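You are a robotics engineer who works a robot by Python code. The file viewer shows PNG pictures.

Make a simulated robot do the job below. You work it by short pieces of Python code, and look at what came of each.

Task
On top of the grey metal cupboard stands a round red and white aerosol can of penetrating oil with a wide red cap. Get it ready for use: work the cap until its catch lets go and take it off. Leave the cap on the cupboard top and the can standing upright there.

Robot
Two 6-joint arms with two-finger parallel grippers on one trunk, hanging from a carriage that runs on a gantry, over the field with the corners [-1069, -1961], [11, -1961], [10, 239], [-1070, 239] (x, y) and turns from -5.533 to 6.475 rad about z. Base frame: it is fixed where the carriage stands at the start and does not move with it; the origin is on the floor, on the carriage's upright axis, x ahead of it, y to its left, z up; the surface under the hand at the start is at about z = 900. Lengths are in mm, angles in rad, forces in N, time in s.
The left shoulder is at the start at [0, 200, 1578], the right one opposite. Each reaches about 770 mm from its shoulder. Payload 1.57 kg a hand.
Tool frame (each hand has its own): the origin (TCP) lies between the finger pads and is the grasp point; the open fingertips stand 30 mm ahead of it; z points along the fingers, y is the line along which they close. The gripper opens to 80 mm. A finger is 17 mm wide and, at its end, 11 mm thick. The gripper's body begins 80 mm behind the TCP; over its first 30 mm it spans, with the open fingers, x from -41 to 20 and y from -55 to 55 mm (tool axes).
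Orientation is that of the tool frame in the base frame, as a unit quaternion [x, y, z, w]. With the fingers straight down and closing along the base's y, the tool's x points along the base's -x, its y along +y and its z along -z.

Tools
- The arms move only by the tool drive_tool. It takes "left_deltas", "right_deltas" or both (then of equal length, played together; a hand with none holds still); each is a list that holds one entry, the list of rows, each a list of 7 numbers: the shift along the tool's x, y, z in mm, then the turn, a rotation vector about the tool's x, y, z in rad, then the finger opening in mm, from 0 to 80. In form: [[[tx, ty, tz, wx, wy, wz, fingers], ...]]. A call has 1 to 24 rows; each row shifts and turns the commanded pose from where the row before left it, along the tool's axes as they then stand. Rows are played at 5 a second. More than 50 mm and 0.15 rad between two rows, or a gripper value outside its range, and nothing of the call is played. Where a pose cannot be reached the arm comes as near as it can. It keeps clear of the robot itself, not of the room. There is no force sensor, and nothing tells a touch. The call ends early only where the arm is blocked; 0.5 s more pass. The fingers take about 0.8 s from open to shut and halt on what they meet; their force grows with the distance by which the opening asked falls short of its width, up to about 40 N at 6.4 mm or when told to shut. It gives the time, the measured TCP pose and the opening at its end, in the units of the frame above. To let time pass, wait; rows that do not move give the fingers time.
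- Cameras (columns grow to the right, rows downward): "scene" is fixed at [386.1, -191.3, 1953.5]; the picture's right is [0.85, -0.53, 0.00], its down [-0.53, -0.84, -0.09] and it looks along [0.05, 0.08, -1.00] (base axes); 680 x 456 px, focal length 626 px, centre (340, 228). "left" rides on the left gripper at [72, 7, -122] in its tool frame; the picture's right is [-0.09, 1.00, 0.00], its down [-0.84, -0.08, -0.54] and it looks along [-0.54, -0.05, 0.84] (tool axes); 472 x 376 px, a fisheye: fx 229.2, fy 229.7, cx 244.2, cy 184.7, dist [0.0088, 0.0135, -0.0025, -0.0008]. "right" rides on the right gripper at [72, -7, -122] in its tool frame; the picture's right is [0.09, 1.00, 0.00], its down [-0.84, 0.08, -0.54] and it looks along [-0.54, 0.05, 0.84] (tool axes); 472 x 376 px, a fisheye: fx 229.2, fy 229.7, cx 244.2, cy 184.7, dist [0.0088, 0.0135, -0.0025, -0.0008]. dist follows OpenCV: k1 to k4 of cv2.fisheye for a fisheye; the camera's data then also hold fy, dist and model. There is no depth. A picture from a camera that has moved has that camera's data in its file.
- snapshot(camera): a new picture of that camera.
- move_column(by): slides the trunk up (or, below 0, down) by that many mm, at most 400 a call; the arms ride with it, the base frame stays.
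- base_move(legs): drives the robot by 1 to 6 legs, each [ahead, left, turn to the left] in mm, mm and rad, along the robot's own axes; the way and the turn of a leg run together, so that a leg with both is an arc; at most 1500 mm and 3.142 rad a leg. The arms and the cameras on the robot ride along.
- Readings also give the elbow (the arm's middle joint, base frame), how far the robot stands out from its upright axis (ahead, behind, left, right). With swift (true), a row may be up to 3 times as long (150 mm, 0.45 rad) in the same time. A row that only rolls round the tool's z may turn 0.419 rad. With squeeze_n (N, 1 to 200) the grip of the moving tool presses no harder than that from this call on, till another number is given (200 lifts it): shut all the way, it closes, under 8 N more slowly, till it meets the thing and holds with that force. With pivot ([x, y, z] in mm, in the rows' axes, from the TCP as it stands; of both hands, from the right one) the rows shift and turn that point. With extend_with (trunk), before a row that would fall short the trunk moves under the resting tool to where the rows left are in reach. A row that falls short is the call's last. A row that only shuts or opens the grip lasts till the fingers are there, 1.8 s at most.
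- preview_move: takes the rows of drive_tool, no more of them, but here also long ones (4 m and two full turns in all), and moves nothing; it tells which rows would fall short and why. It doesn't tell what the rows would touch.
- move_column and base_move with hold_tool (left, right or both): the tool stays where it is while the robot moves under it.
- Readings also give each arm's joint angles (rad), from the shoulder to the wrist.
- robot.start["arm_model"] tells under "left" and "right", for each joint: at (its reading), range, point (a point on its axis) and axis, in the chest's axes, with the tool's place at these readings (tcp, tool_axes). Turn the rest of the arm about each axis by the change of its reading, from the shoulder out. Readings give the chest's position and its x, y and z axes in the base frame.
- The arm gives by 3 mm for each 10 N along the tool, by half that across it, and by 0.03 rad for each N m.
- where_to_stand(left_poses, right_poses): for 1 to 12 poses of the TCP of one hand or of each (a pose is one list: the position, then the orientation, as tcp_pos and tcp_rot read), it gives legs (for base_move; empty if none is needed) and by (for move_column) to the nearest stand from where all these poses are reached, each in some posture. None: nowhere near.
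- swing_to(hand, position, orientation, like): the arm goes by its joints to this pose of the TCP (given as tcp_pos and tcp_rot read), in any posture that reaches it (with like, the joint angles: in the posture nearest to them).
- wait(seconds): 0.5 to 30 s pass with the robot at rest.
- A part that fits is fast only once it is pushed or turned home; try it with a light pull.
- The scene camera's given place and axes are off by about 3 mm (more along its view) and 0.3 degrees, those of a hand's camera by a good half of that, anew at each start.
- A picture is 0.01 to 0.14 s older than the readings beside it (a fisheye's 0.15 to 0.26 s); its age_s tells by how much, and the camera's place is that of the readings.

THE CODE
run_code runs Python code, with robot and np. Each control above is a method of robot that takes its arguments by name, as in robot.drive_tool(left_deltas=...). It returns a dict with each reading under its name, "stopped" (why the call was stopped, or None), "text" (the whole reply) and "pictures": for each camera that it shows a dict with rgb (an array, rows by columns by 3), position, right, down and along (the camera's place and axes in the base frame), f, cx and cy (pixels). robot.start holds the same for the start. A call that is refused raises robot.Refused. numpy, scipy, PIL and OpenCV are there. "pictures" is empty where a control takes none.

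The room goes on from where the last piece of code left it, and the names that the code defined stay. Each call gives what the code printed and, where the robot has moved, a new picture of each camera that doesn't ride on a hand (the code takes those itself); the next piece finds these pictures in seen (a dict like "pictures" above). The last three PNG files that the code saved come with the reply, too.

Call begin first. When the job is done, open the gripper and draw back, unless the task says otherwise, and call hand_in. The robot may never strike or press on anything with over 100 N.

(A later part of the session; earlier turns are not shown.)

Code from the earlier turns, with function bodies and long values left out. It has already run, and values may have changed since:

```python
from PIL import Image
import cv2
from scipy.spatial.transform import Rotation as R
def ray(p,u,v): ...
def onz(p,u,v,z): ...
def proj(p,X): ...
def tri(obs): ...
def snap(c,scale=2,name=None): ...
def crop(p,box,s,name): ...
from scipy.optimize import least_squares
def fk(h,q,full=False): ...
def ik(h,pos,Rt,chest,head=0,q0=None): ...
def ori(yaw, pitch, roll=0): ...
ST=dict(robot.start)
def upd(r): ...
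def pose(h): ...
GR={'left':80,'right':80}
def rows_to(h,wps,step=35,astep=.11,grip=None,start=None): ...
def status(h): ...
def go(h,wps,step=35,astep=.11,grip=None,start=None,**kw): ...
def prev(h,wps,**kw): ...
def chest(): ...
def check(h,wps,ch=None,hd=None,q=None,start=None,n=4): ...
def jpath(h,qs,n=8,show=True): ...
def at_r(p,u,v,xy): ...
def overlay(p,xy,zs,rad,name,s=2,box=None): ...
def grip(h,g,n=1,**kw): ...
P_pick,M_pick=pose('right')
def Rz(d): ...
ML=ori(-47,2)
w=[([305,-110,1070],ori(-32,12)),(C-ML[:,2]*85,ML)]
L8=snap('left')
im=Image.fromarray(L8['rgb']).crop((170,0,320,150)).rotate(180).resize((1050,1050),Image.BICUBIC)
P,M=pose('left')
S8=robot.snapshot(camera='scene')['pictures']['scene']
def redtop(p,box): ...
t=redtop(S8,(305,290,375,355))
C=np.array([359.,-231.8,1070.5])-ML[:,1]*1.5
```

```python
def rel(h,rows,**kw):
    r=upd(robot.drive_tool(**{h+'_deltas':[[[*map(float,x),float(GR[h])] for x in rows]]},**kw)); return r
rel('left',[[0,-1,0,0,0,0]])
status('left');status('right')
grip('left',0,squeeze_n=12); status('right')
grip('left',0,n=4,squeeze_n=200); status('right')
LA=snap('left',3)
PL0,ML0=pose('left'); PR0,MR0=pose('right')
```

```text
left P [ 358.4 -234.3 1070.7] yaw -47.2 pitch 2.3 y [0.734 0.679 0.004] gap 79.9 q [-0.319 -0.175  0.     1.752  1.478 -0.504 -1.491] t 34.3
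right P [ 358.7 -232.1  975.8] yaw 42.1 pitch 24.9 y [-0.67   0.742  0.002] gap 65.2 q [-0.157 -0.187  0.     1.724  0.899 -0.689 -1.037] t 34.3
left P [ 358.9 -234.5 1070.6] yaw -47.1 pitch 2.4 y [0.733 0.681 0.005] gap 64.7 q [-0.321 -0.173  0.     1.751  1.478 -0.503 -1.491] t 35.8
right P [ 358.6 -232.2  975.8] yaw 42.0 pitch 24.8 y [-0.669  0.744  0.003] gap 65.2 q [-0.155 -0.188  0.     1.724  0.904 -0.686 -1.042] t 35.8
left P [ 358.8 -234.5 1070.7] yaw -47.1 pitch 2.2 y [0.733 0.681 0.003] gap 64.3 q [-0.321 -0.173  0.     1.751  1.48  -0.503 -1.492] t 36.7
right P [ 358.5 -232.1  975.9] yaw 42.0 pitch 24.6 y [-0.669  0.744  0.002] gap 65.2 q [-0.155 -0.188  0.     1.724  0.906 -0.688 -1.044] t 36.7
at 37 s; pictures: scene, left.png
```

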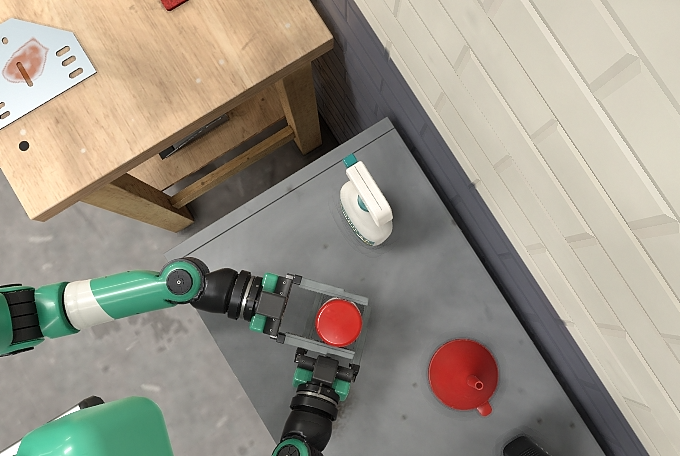

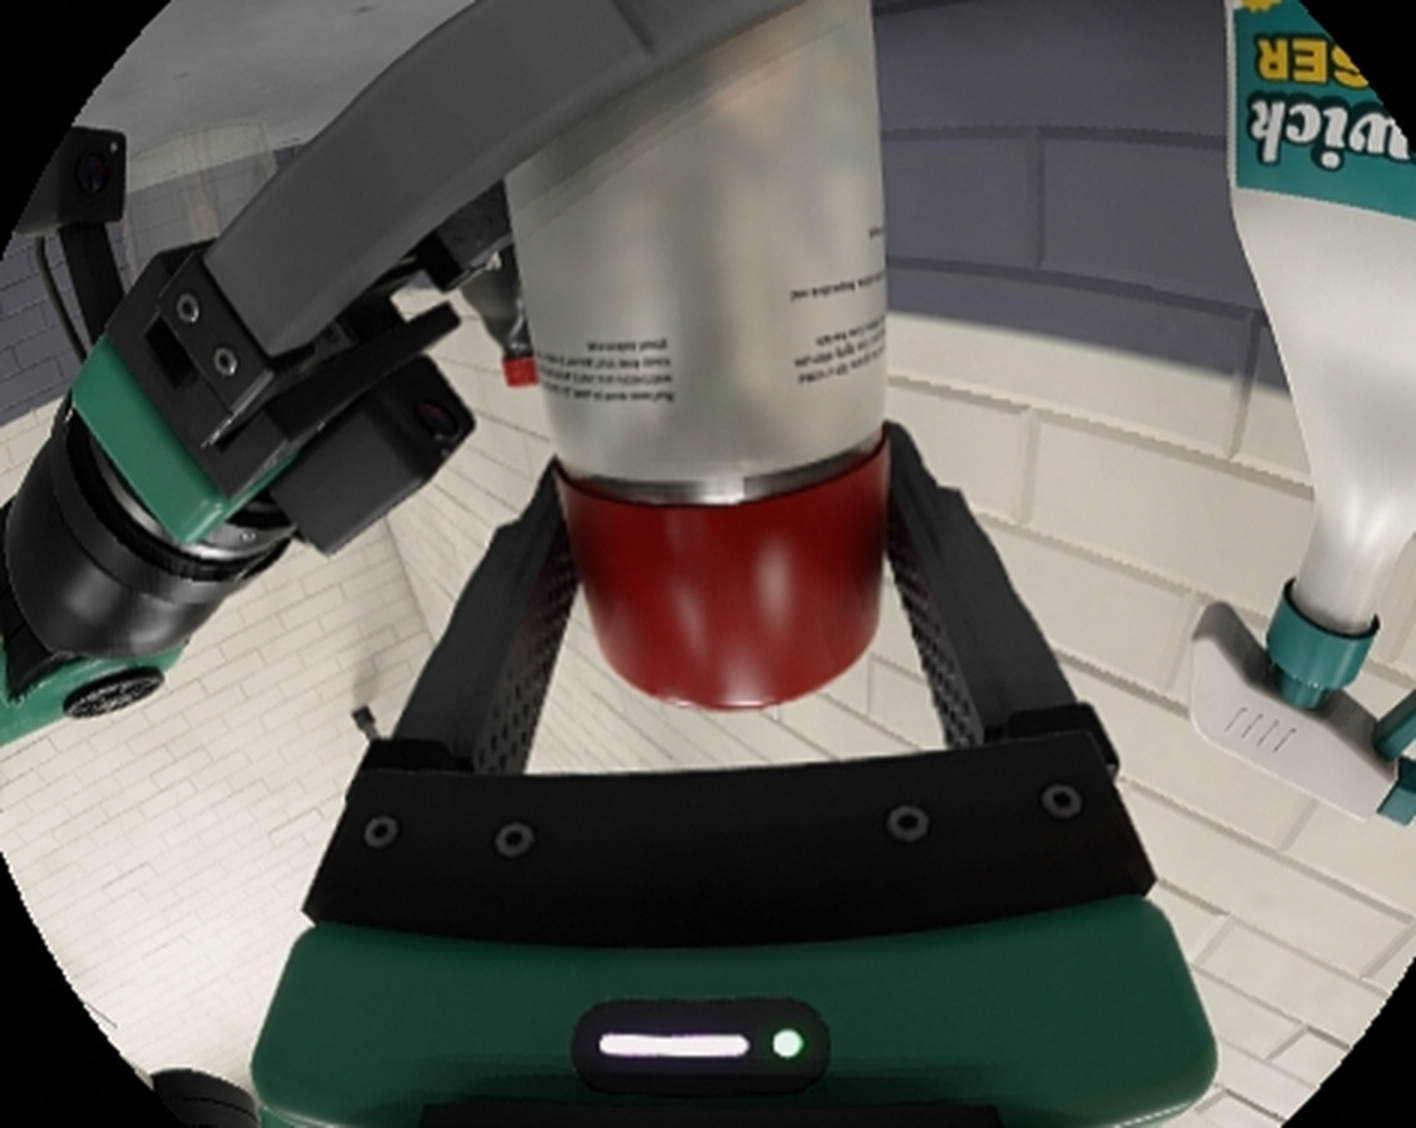

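```python
CMD=[PL0.copy(),ML0.copy()]
SEAM=np.array([358.5,-232.5,1050.])
def report(tag=''):
    PL,Ml=pose('left'); PR,Mr=pose('right')
    rl=R.from_matrix(Ml@ML0.T); rr=R.from_matrix(Mr@MR0.T)
    sl=PL+rl.apply(SEAM-PL0); sr=PR+rr.apply(SEAM-PR0)
    B=np.c_[ori(-47,0)[:,2],ori(-47,0)[:,1],[0,0,1]]
    f=lambda v:np.round(B.T@v,1)
    print(tag,'Lerr',f(PL-CMD[0]),f(np.degrees(R.from_matrix(Ml@CMD[1].T).as_rotvec())),'| R',f(PR-PR0),f(np.degrees(rr.as_rotvec())),'| rel',f(sl-sr),f(np.degrees((rl*rr.inv()).as_rotvec())),'gaps',ST['left_finger_gap'],ST['right_finger_gap'])
def capto(up=0,rot=(0,0,0),piv=None,step=2,astep=.02):
    # rot in degrees about (left hand's forward, its left, up), about the seam's centre
    B=np.c_[ori(-47,0)[:,2],ori(-47,0)[:,1],[0,0,1]]
    Rr=R.from_rotvec(B@np.radians(rot)).as_matrix(); pv=SEAM if piv is None else SEAM+B@np.array(piv,float)
    Pt=pv+Rr@(PL0-pv)+[0,0,up]; Mt=Rr@ML0
    rows=rows_to('left',[(Pt,Mt)],step,astep,start=tuple(CMD))
    r=upd(robot.drive_tool(left_deltas=[rows])); CMD[0],CMD[1]=Pt,Mt
    report('up %.1f rot %s'%(up,rot)); return r
def lcrop(name='a'):
    p=robot.snapshot(camera='left')['pictures']['left']
    Image.fromarray(p['rgb']).crop((150,60,340,260)).rotate(180).resize((950,1000),Image.BICUBIC).save(name+'.png'); return p
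for u in (2,4,6): capto(u)
LB=lcrop()
```

```text
up 2.0 rot (0, 0, 0) Lerr [-0.7 -1.2 -0.9] [ 0.1  0.1 -0.2] | R [-1.5 -0.2  0.8] [0.  0.1 0.1] | rel [ 0.7 -0.9  0.3] [ 0.1  0.1 -0.2] gaps 64.3 65.2
up 4.0 rot (0, 0, 0) Lerr [-0.9 -1.4 -0.3] [ 0.1  0.1 -0.2] | R [-1.4  0.4  0.8] [-0.2  0.1  0.2] | rel [ 0.3 -2.   2.9] [ 0.3  0.  -0.3] gaps 64.3 65.2
up 6.0 rot (0, 0, 0) Lerr [-1.5 -0.8 -0.6] [0. 0. 0.] | R [-1.3  0.4  1.1] [-0.3  0.   0.1] | rel [-0.2 -1.5  4.3] [ 0.3 -0.  -0.1] gaps 64.3 65.2
at 38 s; pictures: scene, a.png
```

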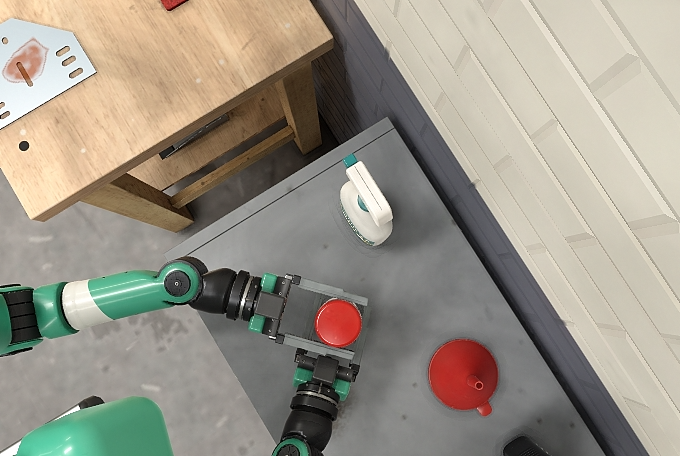

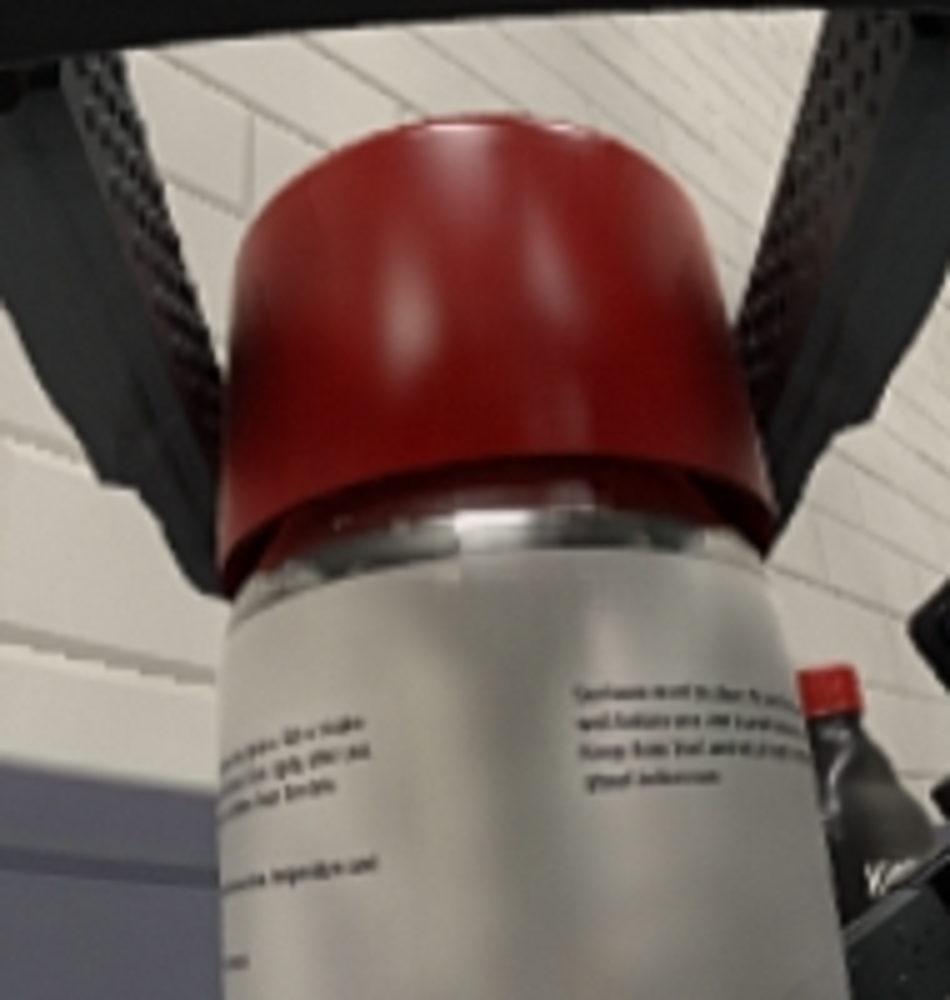

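```python
for u in (9,13,18,26):
    capto(u,step=3)
    if pose('right')[0][2]-PR0[2]>3.5: print('resists'); break
LC=lcrop('a')
if u==26:
    capto(40,step=5); capto(62,step=8)
LD=snap('left')
```

```text
up 9.0 rot (0, 0, 0) Lerr [-0.5 -1.3 -0.6] [0.1 0.  0.1] | R [-1.3  0.4  1.1] [-0.3  0.   0.1] | rel [ 0.7 -2.   7.3] [ 0.3 -0.  -0. ] gaps 64.2 65.2
up 13.0 rot (0, 0, 0) Lerr [-1.  -2.4 -0.3] [0.1 0.  0.1] | R [-1.2  0.5  1.1] [-0.3  0.   0.1] | rel [ 0.2 -3.1 11.6] [ 0.3 -0.  -0. ] gaps 65.1 65.2
up 18.0 rot (0, 0, 0) Lerr [-0.6 -0.3 -1.1] [0.1 0.  0.1] | R [-1.3  0.4  1.1] [-0.3  0.   0.1] | rel [ 0.7 -1.  15.8] [ 0.3 -0.  -0. ] gaps 64.0 65.2
up 26.0 rot (0, 0, 0) Lerr [-1.3 -1.4  0.7] [ 0.1  0.  -0.1] | R [-1.3  0.4  1.1] [-0.3  0.   0.1] | rel [-0.1 -2.1 25.6] [ 0.3 -0.  -0.2] gaps 64.0 65.2
up 40.0 rot (0, 0, 0) Lerr [-1.7 -1.3 -0.3] [0.  0.1 0.1] | R [-1.3  0.4  1.1] [-0.3  0.   0.1] | rel [-0.5 -2.  38.6] [0.3 0.1 0. ] gaps 64.0 65.2
up 62.0 rot (0, 0, 0) Lerr [-1.2 -1.1 -1.1] [ 0.   0.1 -0.1] | R [-1.3  0.4  1.1] [-0.3  0.   0.1] | rel [ 0.  -1.8 59.8] [ 0.3  0.1 -0.2] gaps 64.0 65.2
at 44 s; pictures: scene, a.png, left.png
```

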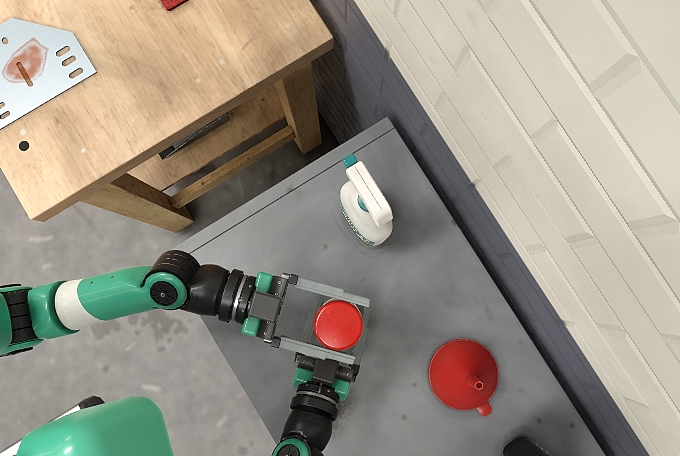

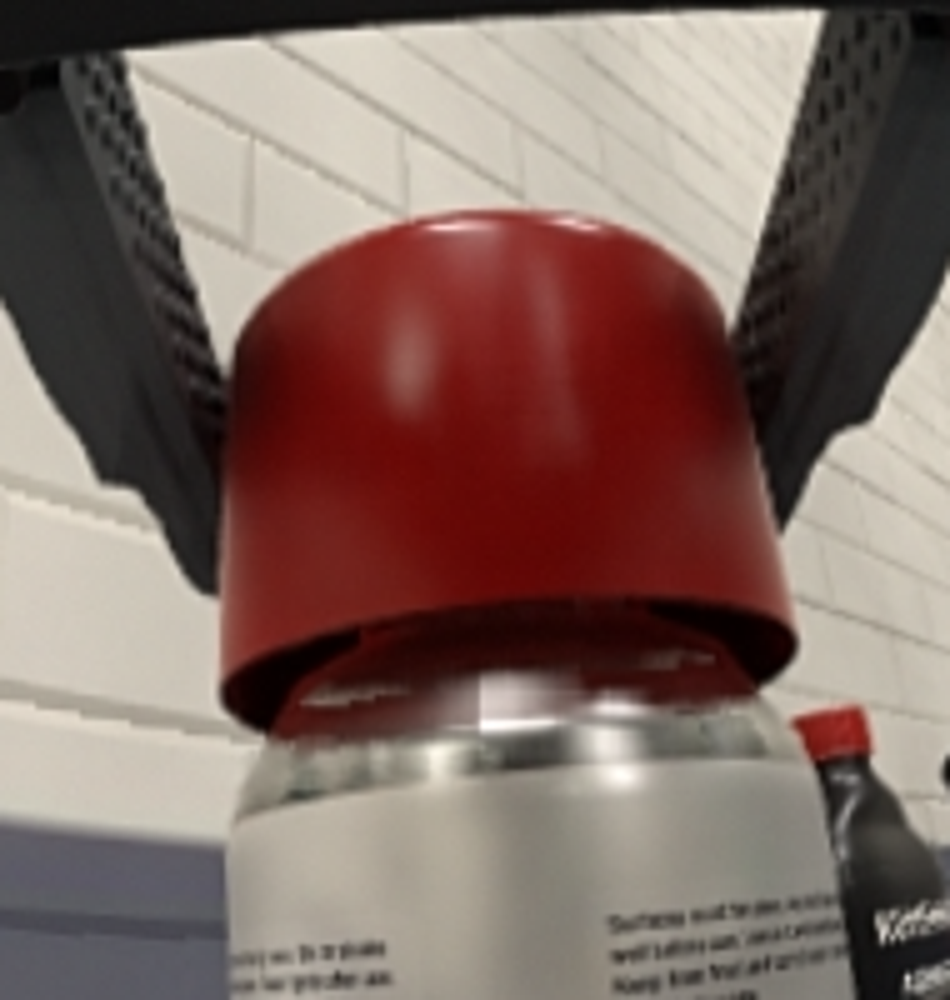

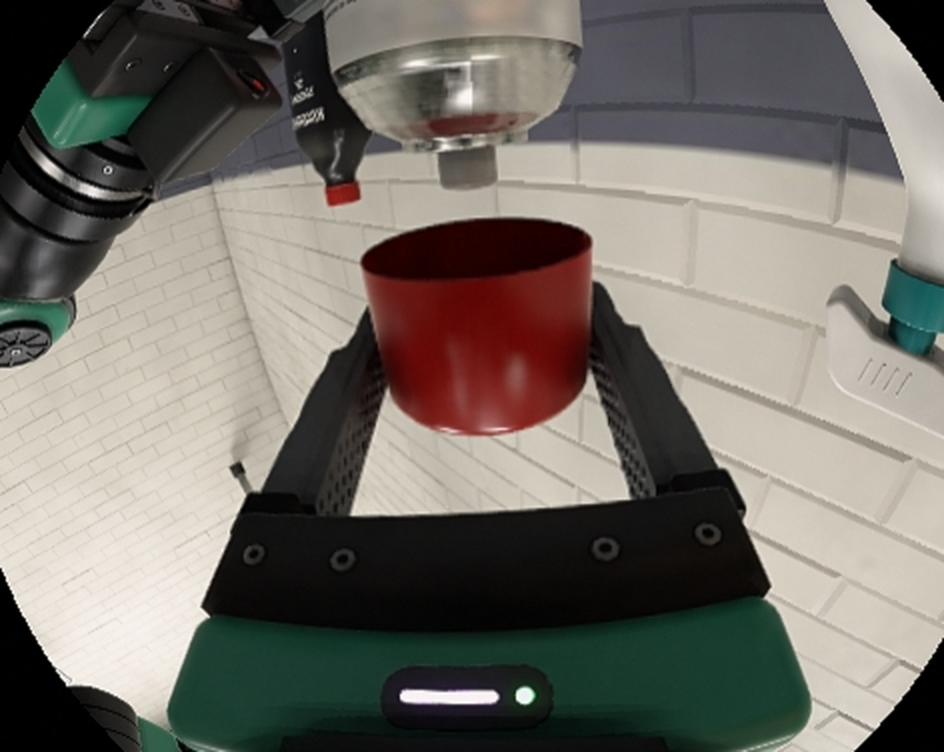

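```python
P,M=pose('left')
go('left',[(P+[0,0,15],M),(P+[0,0,15]-M[:,2]*70,M),([310,-110,1135],Rz(10)@M)],step=15,astep=.06)
LE=snap('left',3)
Pdown=np.array([497,-306,P_pick[2]])
w=[([440,-270,978],Rz(12)@M_pick),(Pdown+[0,0,18],M_pick)]
prev('right',w)
go('right',w,step=20,astep=.07)
RE=snap('right')
```

```text
left P [ 308.7 -110.5 1136. ] yaw -37.5 pitch 2.4 y [0.608 0.794 0.004] gap 64.0 q [ 0.209 -0.457  0.     2.238  1.342 -0.892 -1.269] t 46.5
every row is in reach
right P [ 496.1 -306.6  972.5] yaw 7.5 pitch 25.0 y [-0.127  0.992  0.009] gap 65.2 q [-0.229  0.124  0.     1.375 -0.243 -0.377  0.278] t 49.1
at 49 s; pictures: scene, left.png, right.png
```

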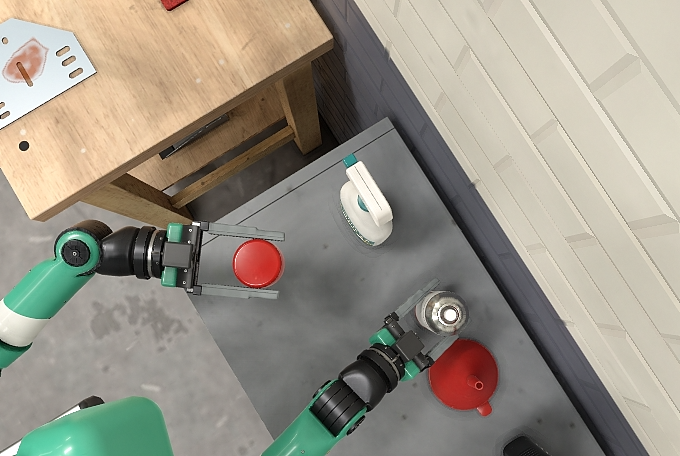

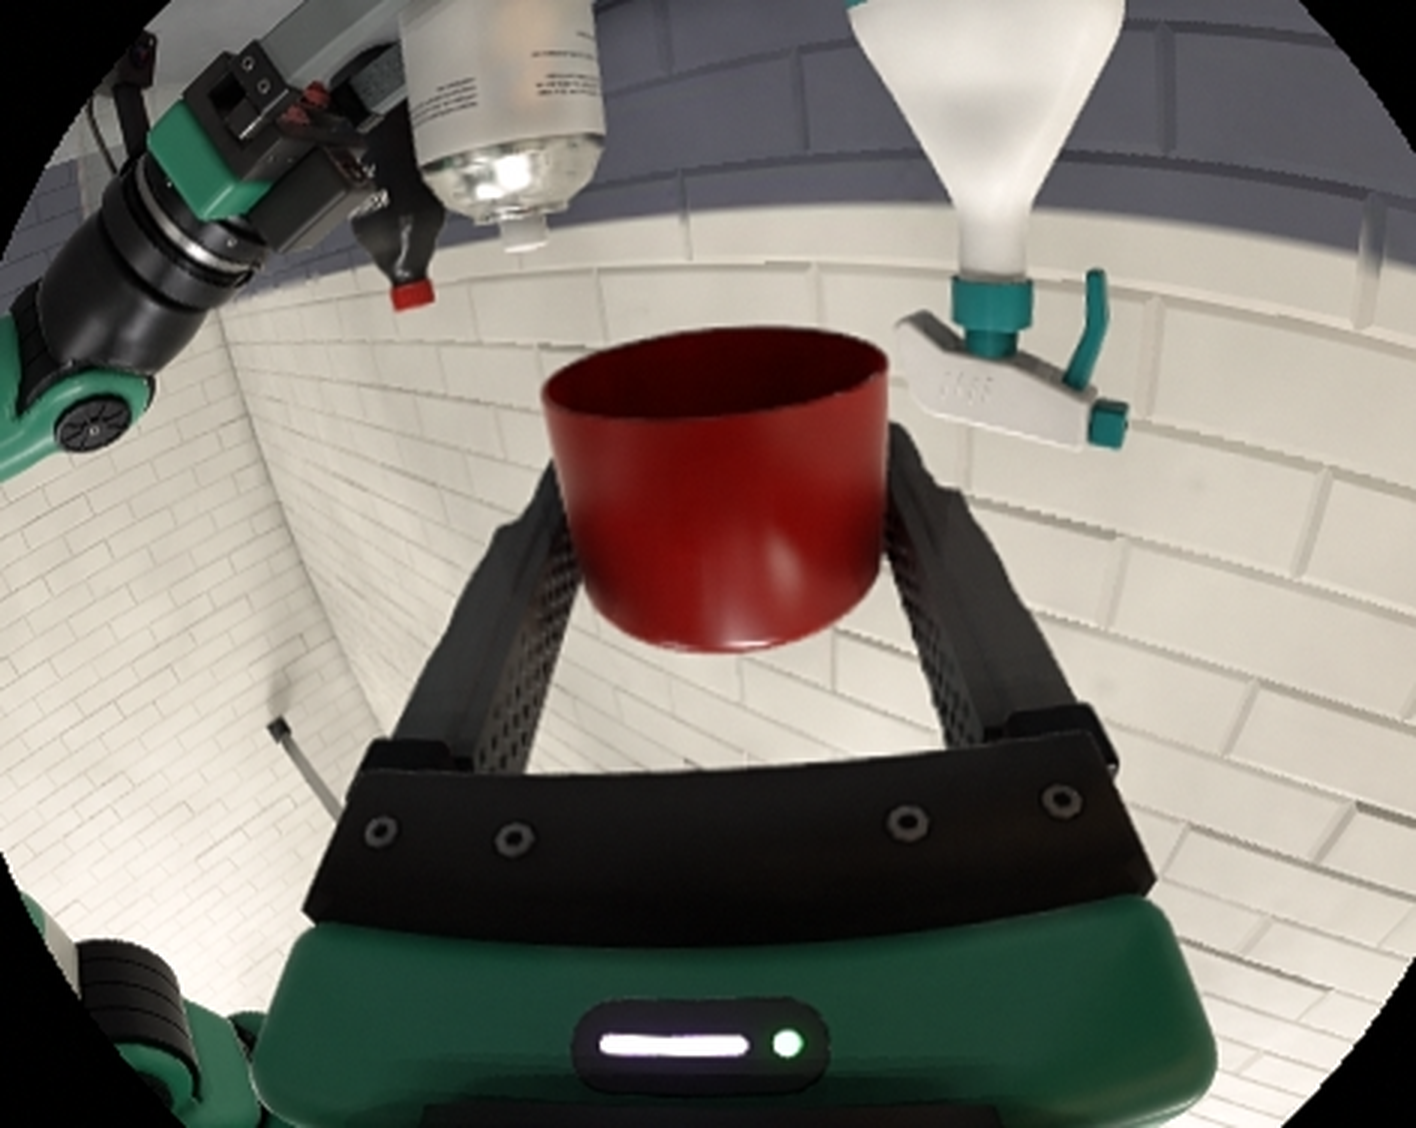

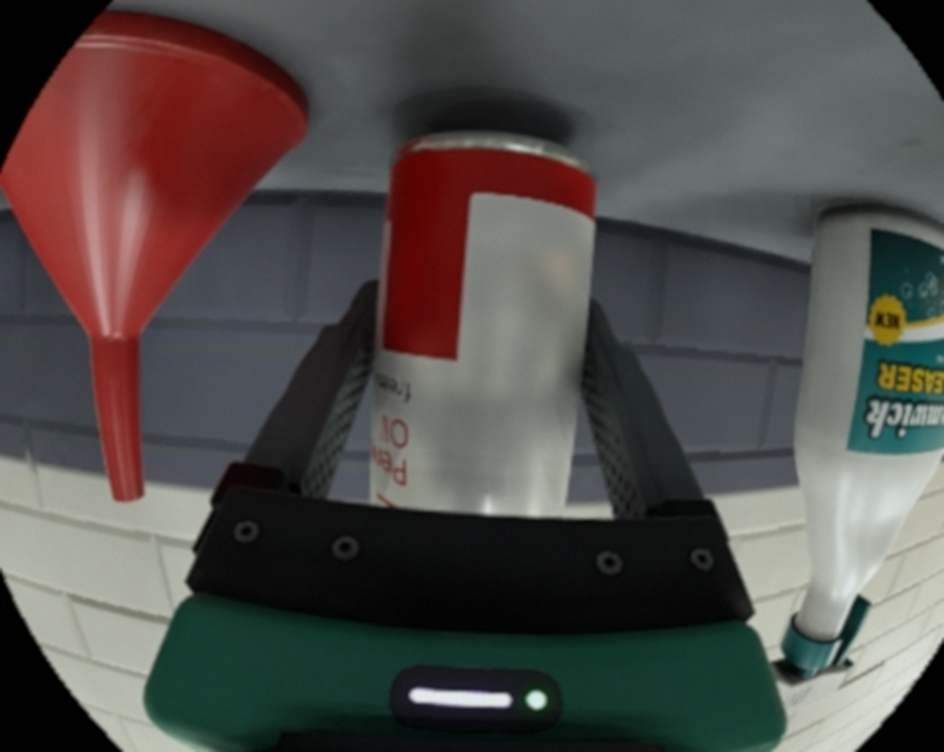

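```python
go('right',[(Pdown+[0,0,4],M_pick)],step=5)
go('right',[(Pdown+[0,0,-0.7],M_pick)],step=1.5)
RF=snap('right',name='a')
grip('right',0,n=2,squeeze_n=6)
grip('right',72,n=2); grip('right',80,n=2,squeeze_n=200)
RG=snap('right')
```

```text
right P [ 497.1 -304.8  960.6] yaw 7.2 pitch 25.4 y [-0.124  0.992  0.002] gap 65.2 q [-0.232  0.14   0.     1.304 -0.293 -0.332  0.325] t 50.0
right P [ 498.2 -305.7  957.3] yaw 7.2 pitch 25.0 y [-0.126  0.992 -0.002] gap 65.2 q [-0.232  0.147  0.     1.276 -0.314 -0.307  0.344] t 51.2
right P [ 498.5 -305.7  957.2] yaw 6.8 pitch 24.9 y [-0.118  0.993  0.   ] gap 65.4 q [-0.234  0.147  0.     1.272 -0.342 -0.304  0.375] t 52.4
right P [ 498.8 -305.6  954.8] yaw 6.8 pitch 24.9 y [-0.118  0.993  0.   ] gap 72.4 q [-0.234  0.15   0.     1.26  -0.353 -0.295  0.386] t 53.3
right P [ 498.8 -305.6  954.8] yaw 6.8 pitch 24.9 y [-0.118  0.993  0.   ] gap 79.8 q [-0.234  0.15   0.     1.26  -0.353 -0.295  0.386] t 54.3
at 54 s; pictures: scene, a.png, right.png
```

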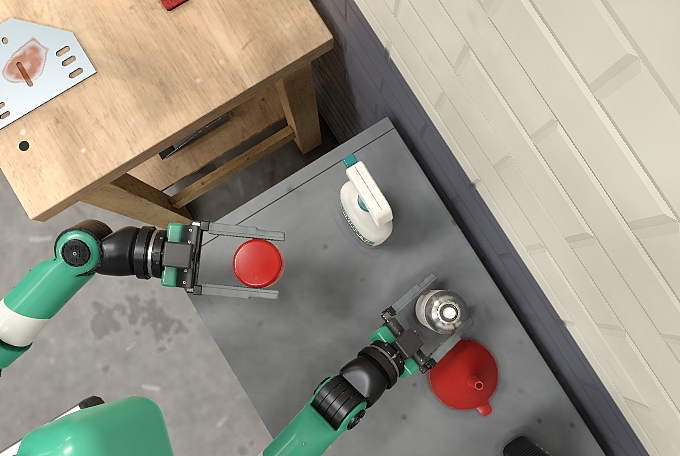

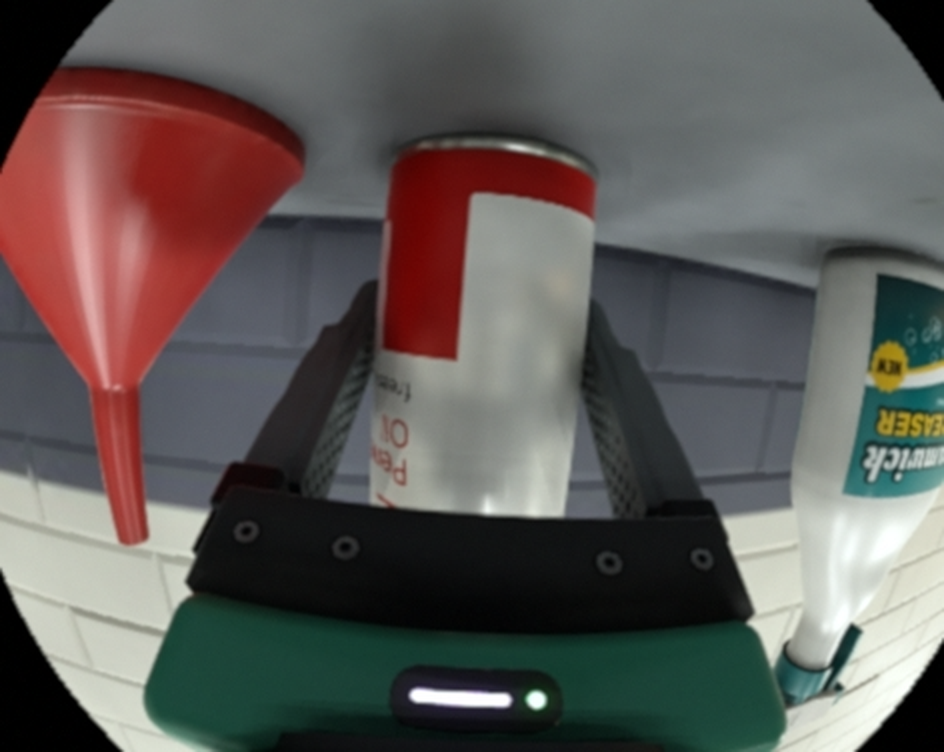

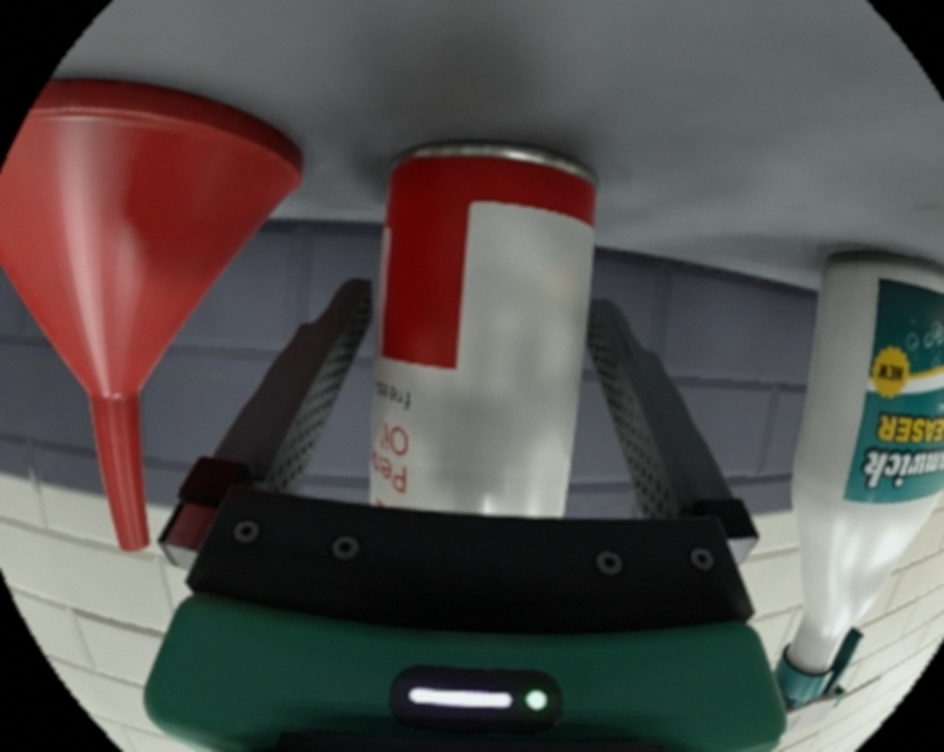

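```python
P,M=pose('right')
go('right',[(P-M[:,2]*70,M)],step=15)
go('right',[(P-M[:,2]*130,M),([330,-370,1050],ori(4,25))],step=25)
RH=snap('right')
# rim fit in the tool frame (picture LE; camera in tool axes)
def unit(v): v=np.array(v,float); return v/np.linalg.norm(v)
Lp=robot.snapshot(camera='left')['pictures']['left']; P,M=pose('left')
pts=np.array([(543,392),(556,368),(600,347),(660,333),(730,326),(800,327),(860,339),(887,358),(870,381),(820,397),(750,411),(680,419),(610,417),(560,408)])/3-0.33
def f(x):
    c=P+M@x[:3]; n=M@unit([1,x[3],x[4]]); out=[]
    e1=unit(np.cross(n,M[:,1])); e2=np.cross(n,e1); a=np.linspace(0,2*np.pi,2000)
    uv=proj(Lp,c+32.6*(np.outer(np.cos(a),e1)+np.outer(np.sin(a),e2)))
    return [np.min(np.linalg.norm(uv-q,axis=1)) for q in pts]
s=least_squares(f,[33,0,-2,0,0],diff_step=None,x_scale=[1,1,1,.02,.02],method='trf',jac='3-point')
from scipy.optimize import minimize
s2=minimize(lambda x:np.sum(np.square(f(x*[1,1,1,.02,.02]))),s.x/[1,1,1,.02,.02],method='Nelder-Mead',options=dict(initial_simplex=s.x/[1,1,1,.02,.02]+np.r_[np.zeros((1,5)),np.eye(5)*2]))
x=s2.x*[1,1,1,.02,.02]; print(x,s2.fun,'rim normal world',M@unit([1,x[3],x[4]]))
snap('left')
```

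```text
right P [ 434.9 -313.3  984.4] yaw 6.8 pitch 25.0 y [-0.119  0.993  0.   ] gap 79.8 q [-0.264 -0.091  0.     1.67  -0.284 -0.468  0.316] t 55.8
right P [ 331.8 -369.6 1050.5] yaw 4.4 pitch 24.9 y [-0.079  0.997 -0.003] gap 79.8 q [-0.113 -0.469  0.     2.246 -0.052 -0.641  0.052] t 57.8
[33.733  1.055  5.191  0.022  0.038] 1.4206680036136474 rim normal world [ 0.013  0.023 -1.   ]
at 58 s; pictures: scene, right.png, left.png
```

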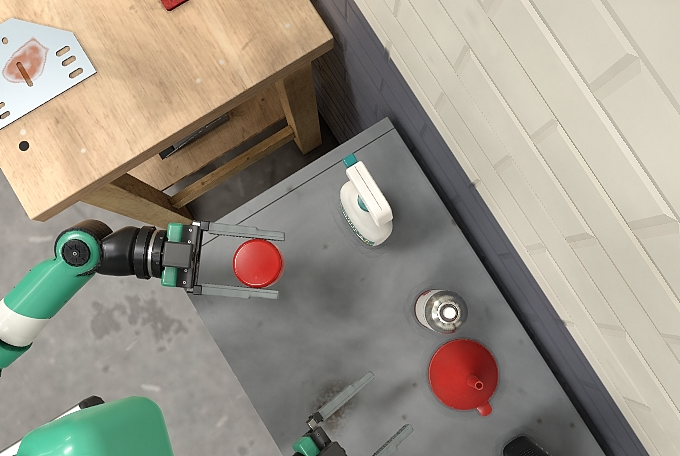

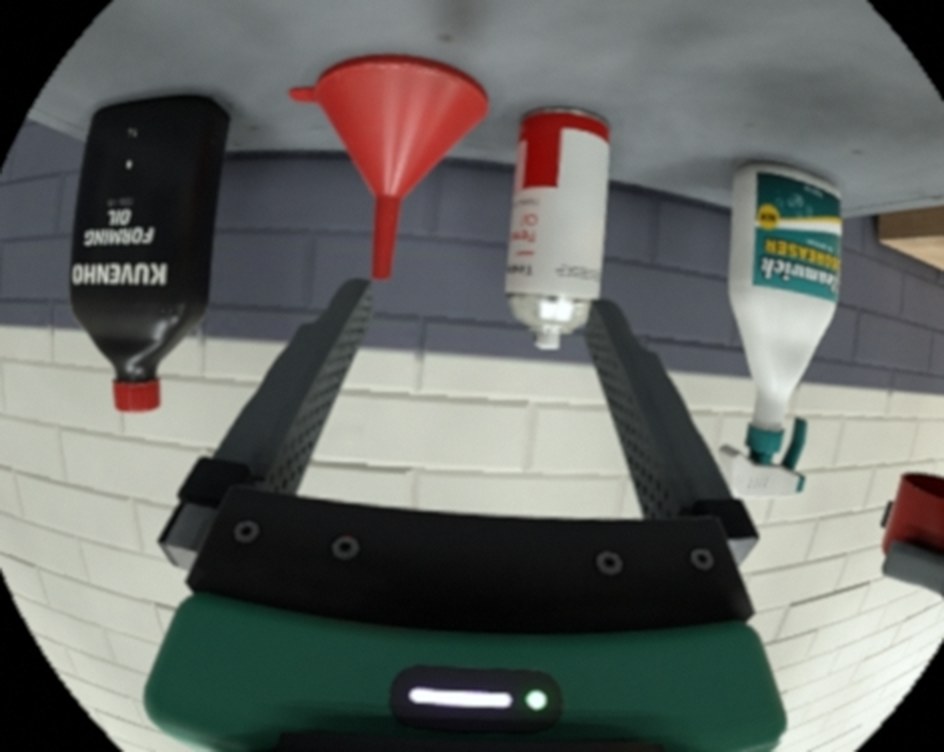

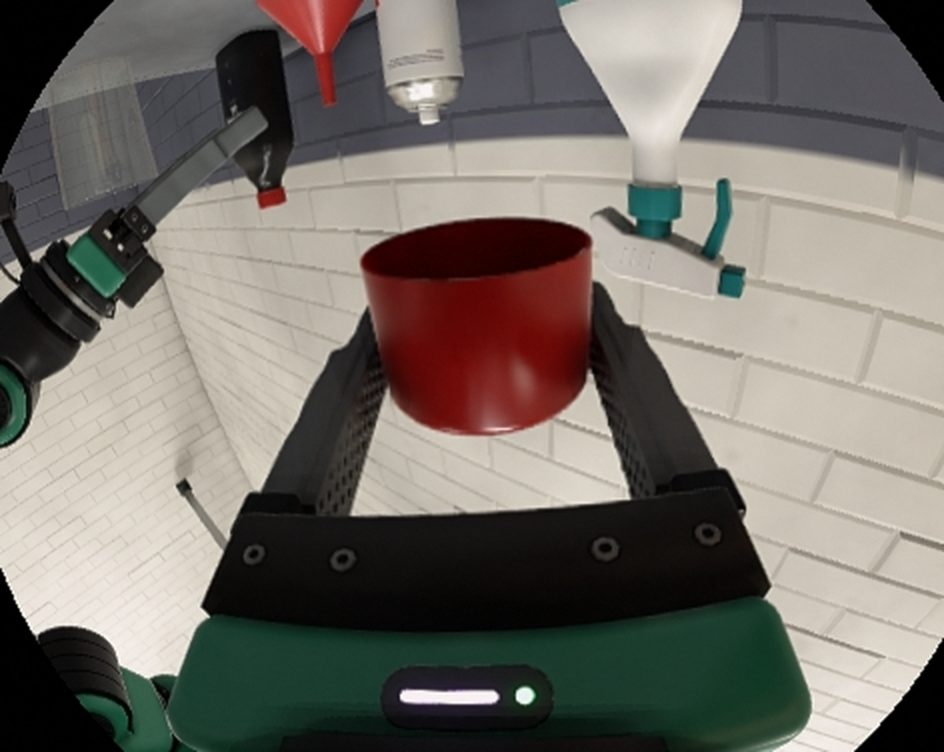

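```python
r=upd(robot.base_move(legs=[[-250,0,0]])); print(r['text'])
w=[([60,-380,1010],ori(4,50))]
check('right',w,n=2); prev('right',w)
RI=snap('right'); LI=snap('left')
```

```text
clock: 59.7
left_tcp_pos: [60.2, -108.5, 1136.9]
left_tcp_rot: [0.232, 0.683, -0.22, 0.656]
left_finger_gap: 64.0
left_joint angles: [0.209, -0.456, 0.0, 2.238, 1.34, -0.892, -1.267]
left_elbow: [-350.5, -24.1, 1129.0]
right_tcp_pos: [81.8, -368.1, 1050.2]
right_tcp_rot: [-0.034, 0.842, 0.02, 0.537]
right_finger_gap: 79.8
right_joint angles: [-0.115, -0.471, 0.0, 2.244, -0.058, -0.639, 0.058]
right_elbow: [-356.5, -414.8, 1129.6]
trunk travel left (down, up): [-415.0, 221.0]
robot x, y, heading: [-250.1, -201.4, -0.001]
stands out: [366.0, 164.0, 283.0, 270.0]
chest position: [-250.2, -199.6, 1415.5]
chest axes: [[1.0, 0.0001, 0.0001], [-0.0001, 1.0, 0.0], [-0.0001, 0.0, 1.0]]
[  71. -374. 1030.] [-0.083 -0.415  2.298 -0.009 -0.96   0.01 ] err 1.4 elb [-341. -407. 1125.] wr [-108. -387. 1165.]
[  60. -380. 1010.] [-0.057 -0.436  2.235  0.009 -0.96  -0.014] err 31.3 elb [-348. -405. 1127.] wr [-111. -391. 1148.]
right hand would fall short: row 1 (row 1: joint 5 at its end (1 is at the shoulder); short by 22.0 mm and 0.209 rad; the last pose is in reach with the trunk moved by 100.0 mm; with extend_with the robot looks for a place from which the rows are in reach)
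at 60 s; pictures: scene, right.png, left.png
```

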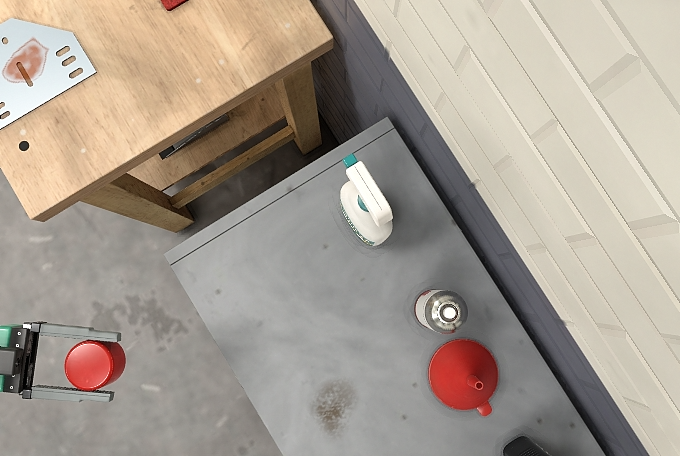

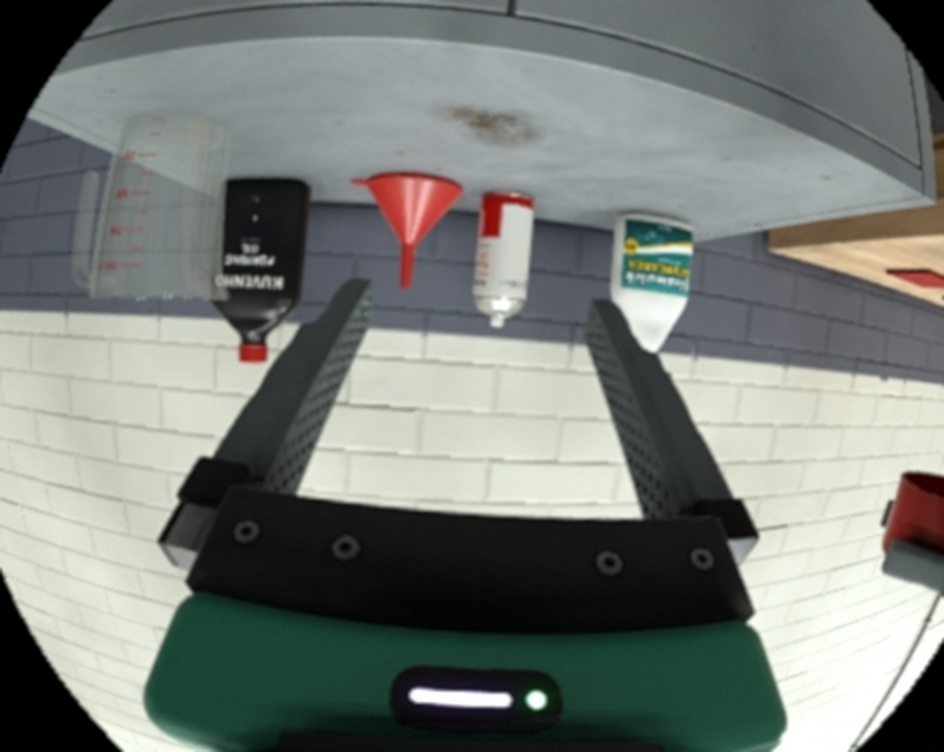

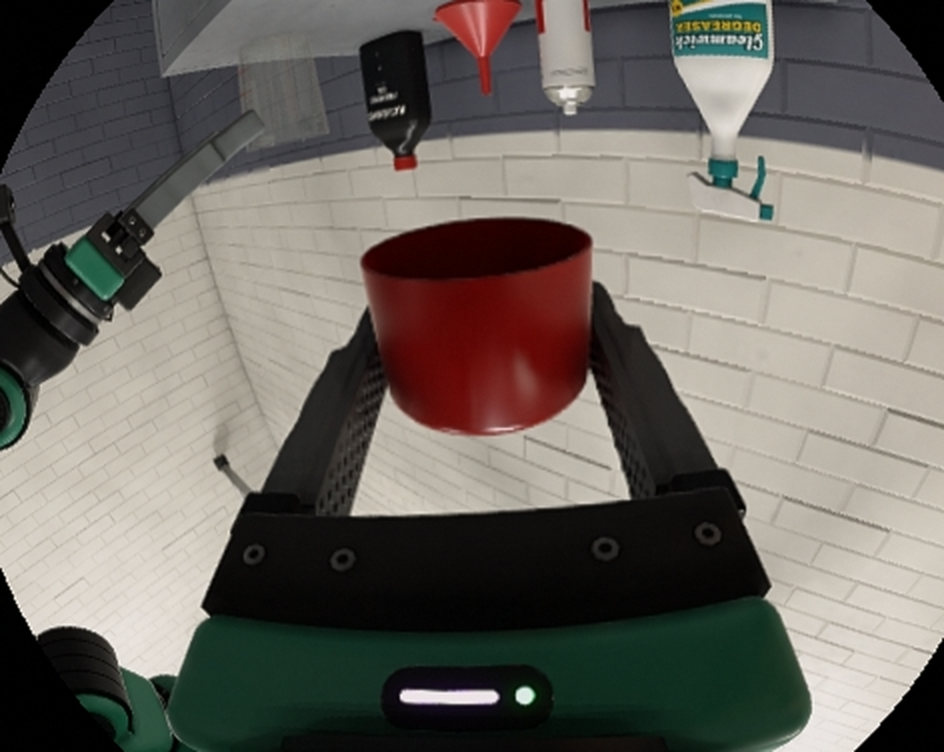

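```python
print('edge pts',onz(RI,150,21,900),onz(RI,256,20,900),onz(RI,350,45,900),onz(RI,466,100,900))
MLd=ori(-3,2.3)
c=np.array([-250,-430,1260.])
P,M=pose('left'); off=c-chest()[0]
check('left',[([150,-150,985],ori(-8,2.3)),([236,-140,985],MLd),([236,-140,933],MLd)],ch=c,hd=0,start=(P+off,M),n=3)
w=[([100,-300,1130],ori(25,22))]
check('right',w,n=2)
```

```text
edge pts [ 163.908 -471.961  900.   ] [ 149.85  -361.678  900.   ] [ 154.71  -253.696  900.   ] [157.476  -5.294 900.   ]
[  90. -276.  983.] [ 0.393 -0.388  2.204  1.321 -0.912 -1.227] err 0.0 elb [-327. -262.  967.] wr [-109. -172.  992.]
[ 120. -213.  984.] [ 0.504 -0.298  2.146  1.269 -0.865 -1.167] err 0.0 elb [-300. -258.  961.] wr [ -94. -144.  993.]
[ 150. -150.  985.] [ 0.562 -0.191  2.063  1.182 -0.771 -1.086] err 0.0 elb [-271. -244.  956.] wr [ -73. -119.  994.]
[ 179. -147.  985.] [ 0.487 -0.117  1.993  1.1   -0.682 -1.017] err 0.0 elb [-252. -231.  955.] wr [ -45. -122.  994.]
[ 207. -143.  985.] [ 0.424 -0.039  1.912  1.019 -0.605 -0.951] err 0.0 elb [-230. -222.  956.] wr [ -17. -125.  994.]
[ 236. -140.  985.] [ 0.373  0.041  1.82   0.943 -0.534 -0.889] err 0.0 elb [-207. -214.  959.] wr [  11. -128.  994.]
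[ 236. -140.  968.] [ 0.373  0.035  1.754  1.051 -0.495 -1.012] err 0.0 elb [-209. -214.  958.] wr [  11. -128.  977.]
[ 236. -140.  950.] [ 0.373  0.033  1.684  1.176 -0.463 -1.153] err 0.0 elb [-210. -215.  958.] wr [  11. -128.  959.]
[ 236. -140.  933.] [ 0.373  0.034  1.608  1.32  -0.439 -1.313] err 0.0 elb [-209. -214.  958.] wr [  11. -128.  942.]
[  91. -334. 1090.] [-0.088 -0.405  2.354  0.217 -0.805 -0.219] err 0.0 elb [-339. -407. 1124.] wr [-109. -387. 1180.]
[ 100. -300. 1130.] [-0.082 -0.309  2.416  0.396 -0.96  -0.366] err 4.8 elb [-310. -404. 1117.] wr [ -92. -386. 1208.]
at 60 s; pictures: none, as the robot has not moved
```

```python
go('right',[([100,-330,1110],ori(15,22))])
r=upd(robot.base_move(legs=[[0,-230,0]]))
r=upd(robot.move_column(by=-125)); print(r['text'])
w=[([150,-150,1010],ori(-8,2.3))]
prev('left',w)
go('left',w,step=25,astep=.06)
def lineov(p,name,s=3,xs=(154,164)):
    im=cv2.resize(p['rgb'],None,fx=s,fy=s,interpolation=cv2.INTER_CUBIC).copy()
    for x,col in zip(xs,[(255,0,0),(0,255,255)]):
        ys=np.arange(-700,15,8.)
        for u,v in proj(p,np.c_[np.full(len(ys),x),ys,np.full(len(ys),900)]): cv2.circle(im,(int(u*s),int(v*s)),1,col,-1)
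    Image.fromarray(im).save(name+'.png')
LJ=snap('left'); RJ=snap('right'); lineov(LJ,'left',2); lineov(RJ,'right',2); lineov(RI,'a',2)
```

```text
right P [  98.1 -331.8 1111. ] yaw 15.2 pitch 22.1 y [-0.263  0.965 -0.003] gap 79.8 q [-0.08  -0.368  0.     2.4    0.227 -0.864 -0.222] t 61.6
clock: 65.5
left_tcp_pos: [59.2, -338.8, 1012.2]
left_tcp_rot: [0.234, 0.683, -0.221, 0.656]
left_finger_gap: 64.0
left_joint angles: [0.208, -0.456, 0.0, 2.238, 1.34, -0.89, -1.265]
left_elbow: [-351.1, -254.5, 1004.7]
right_tcp_pos: [97.3, -563.2, 986.8]
right_tcp_rot: [-0.11, 0.822, 0.073, 0.555]
right_finger_gap: 79.8
right_joint angles: [-0.082, -0.367, 0.0, 2.402, 0.223, -0.866, -0.218]
right_elbow: [-328.8, -636.5, 994.5]
trunk travel left (down, up): [-290.0, 346.0]
robot x, y, heading: [-251.1, -430.1, -0.009]
stands out: [392.0, 161.0, 283.0, 268.0]
chest position: [-250.0, -429.2, 1290.4]
chest axes: [[1.0, -0.0038, 0.0], [0.0038, 1.0, 0.0], [0.0, 0.0, 1.0]]
every row is in reach
left P [ 150.7 -149.3 1007.6] yaw -8.2 pitch 2.3 y [0.143 0.99  0.001] gap 64.0 q [ 0.565 -0.195  0.     2.03   1.22  -0.759 -1.138] t 67.8
at 68 s; pictures: scene, left.png, right.png, a.png
```

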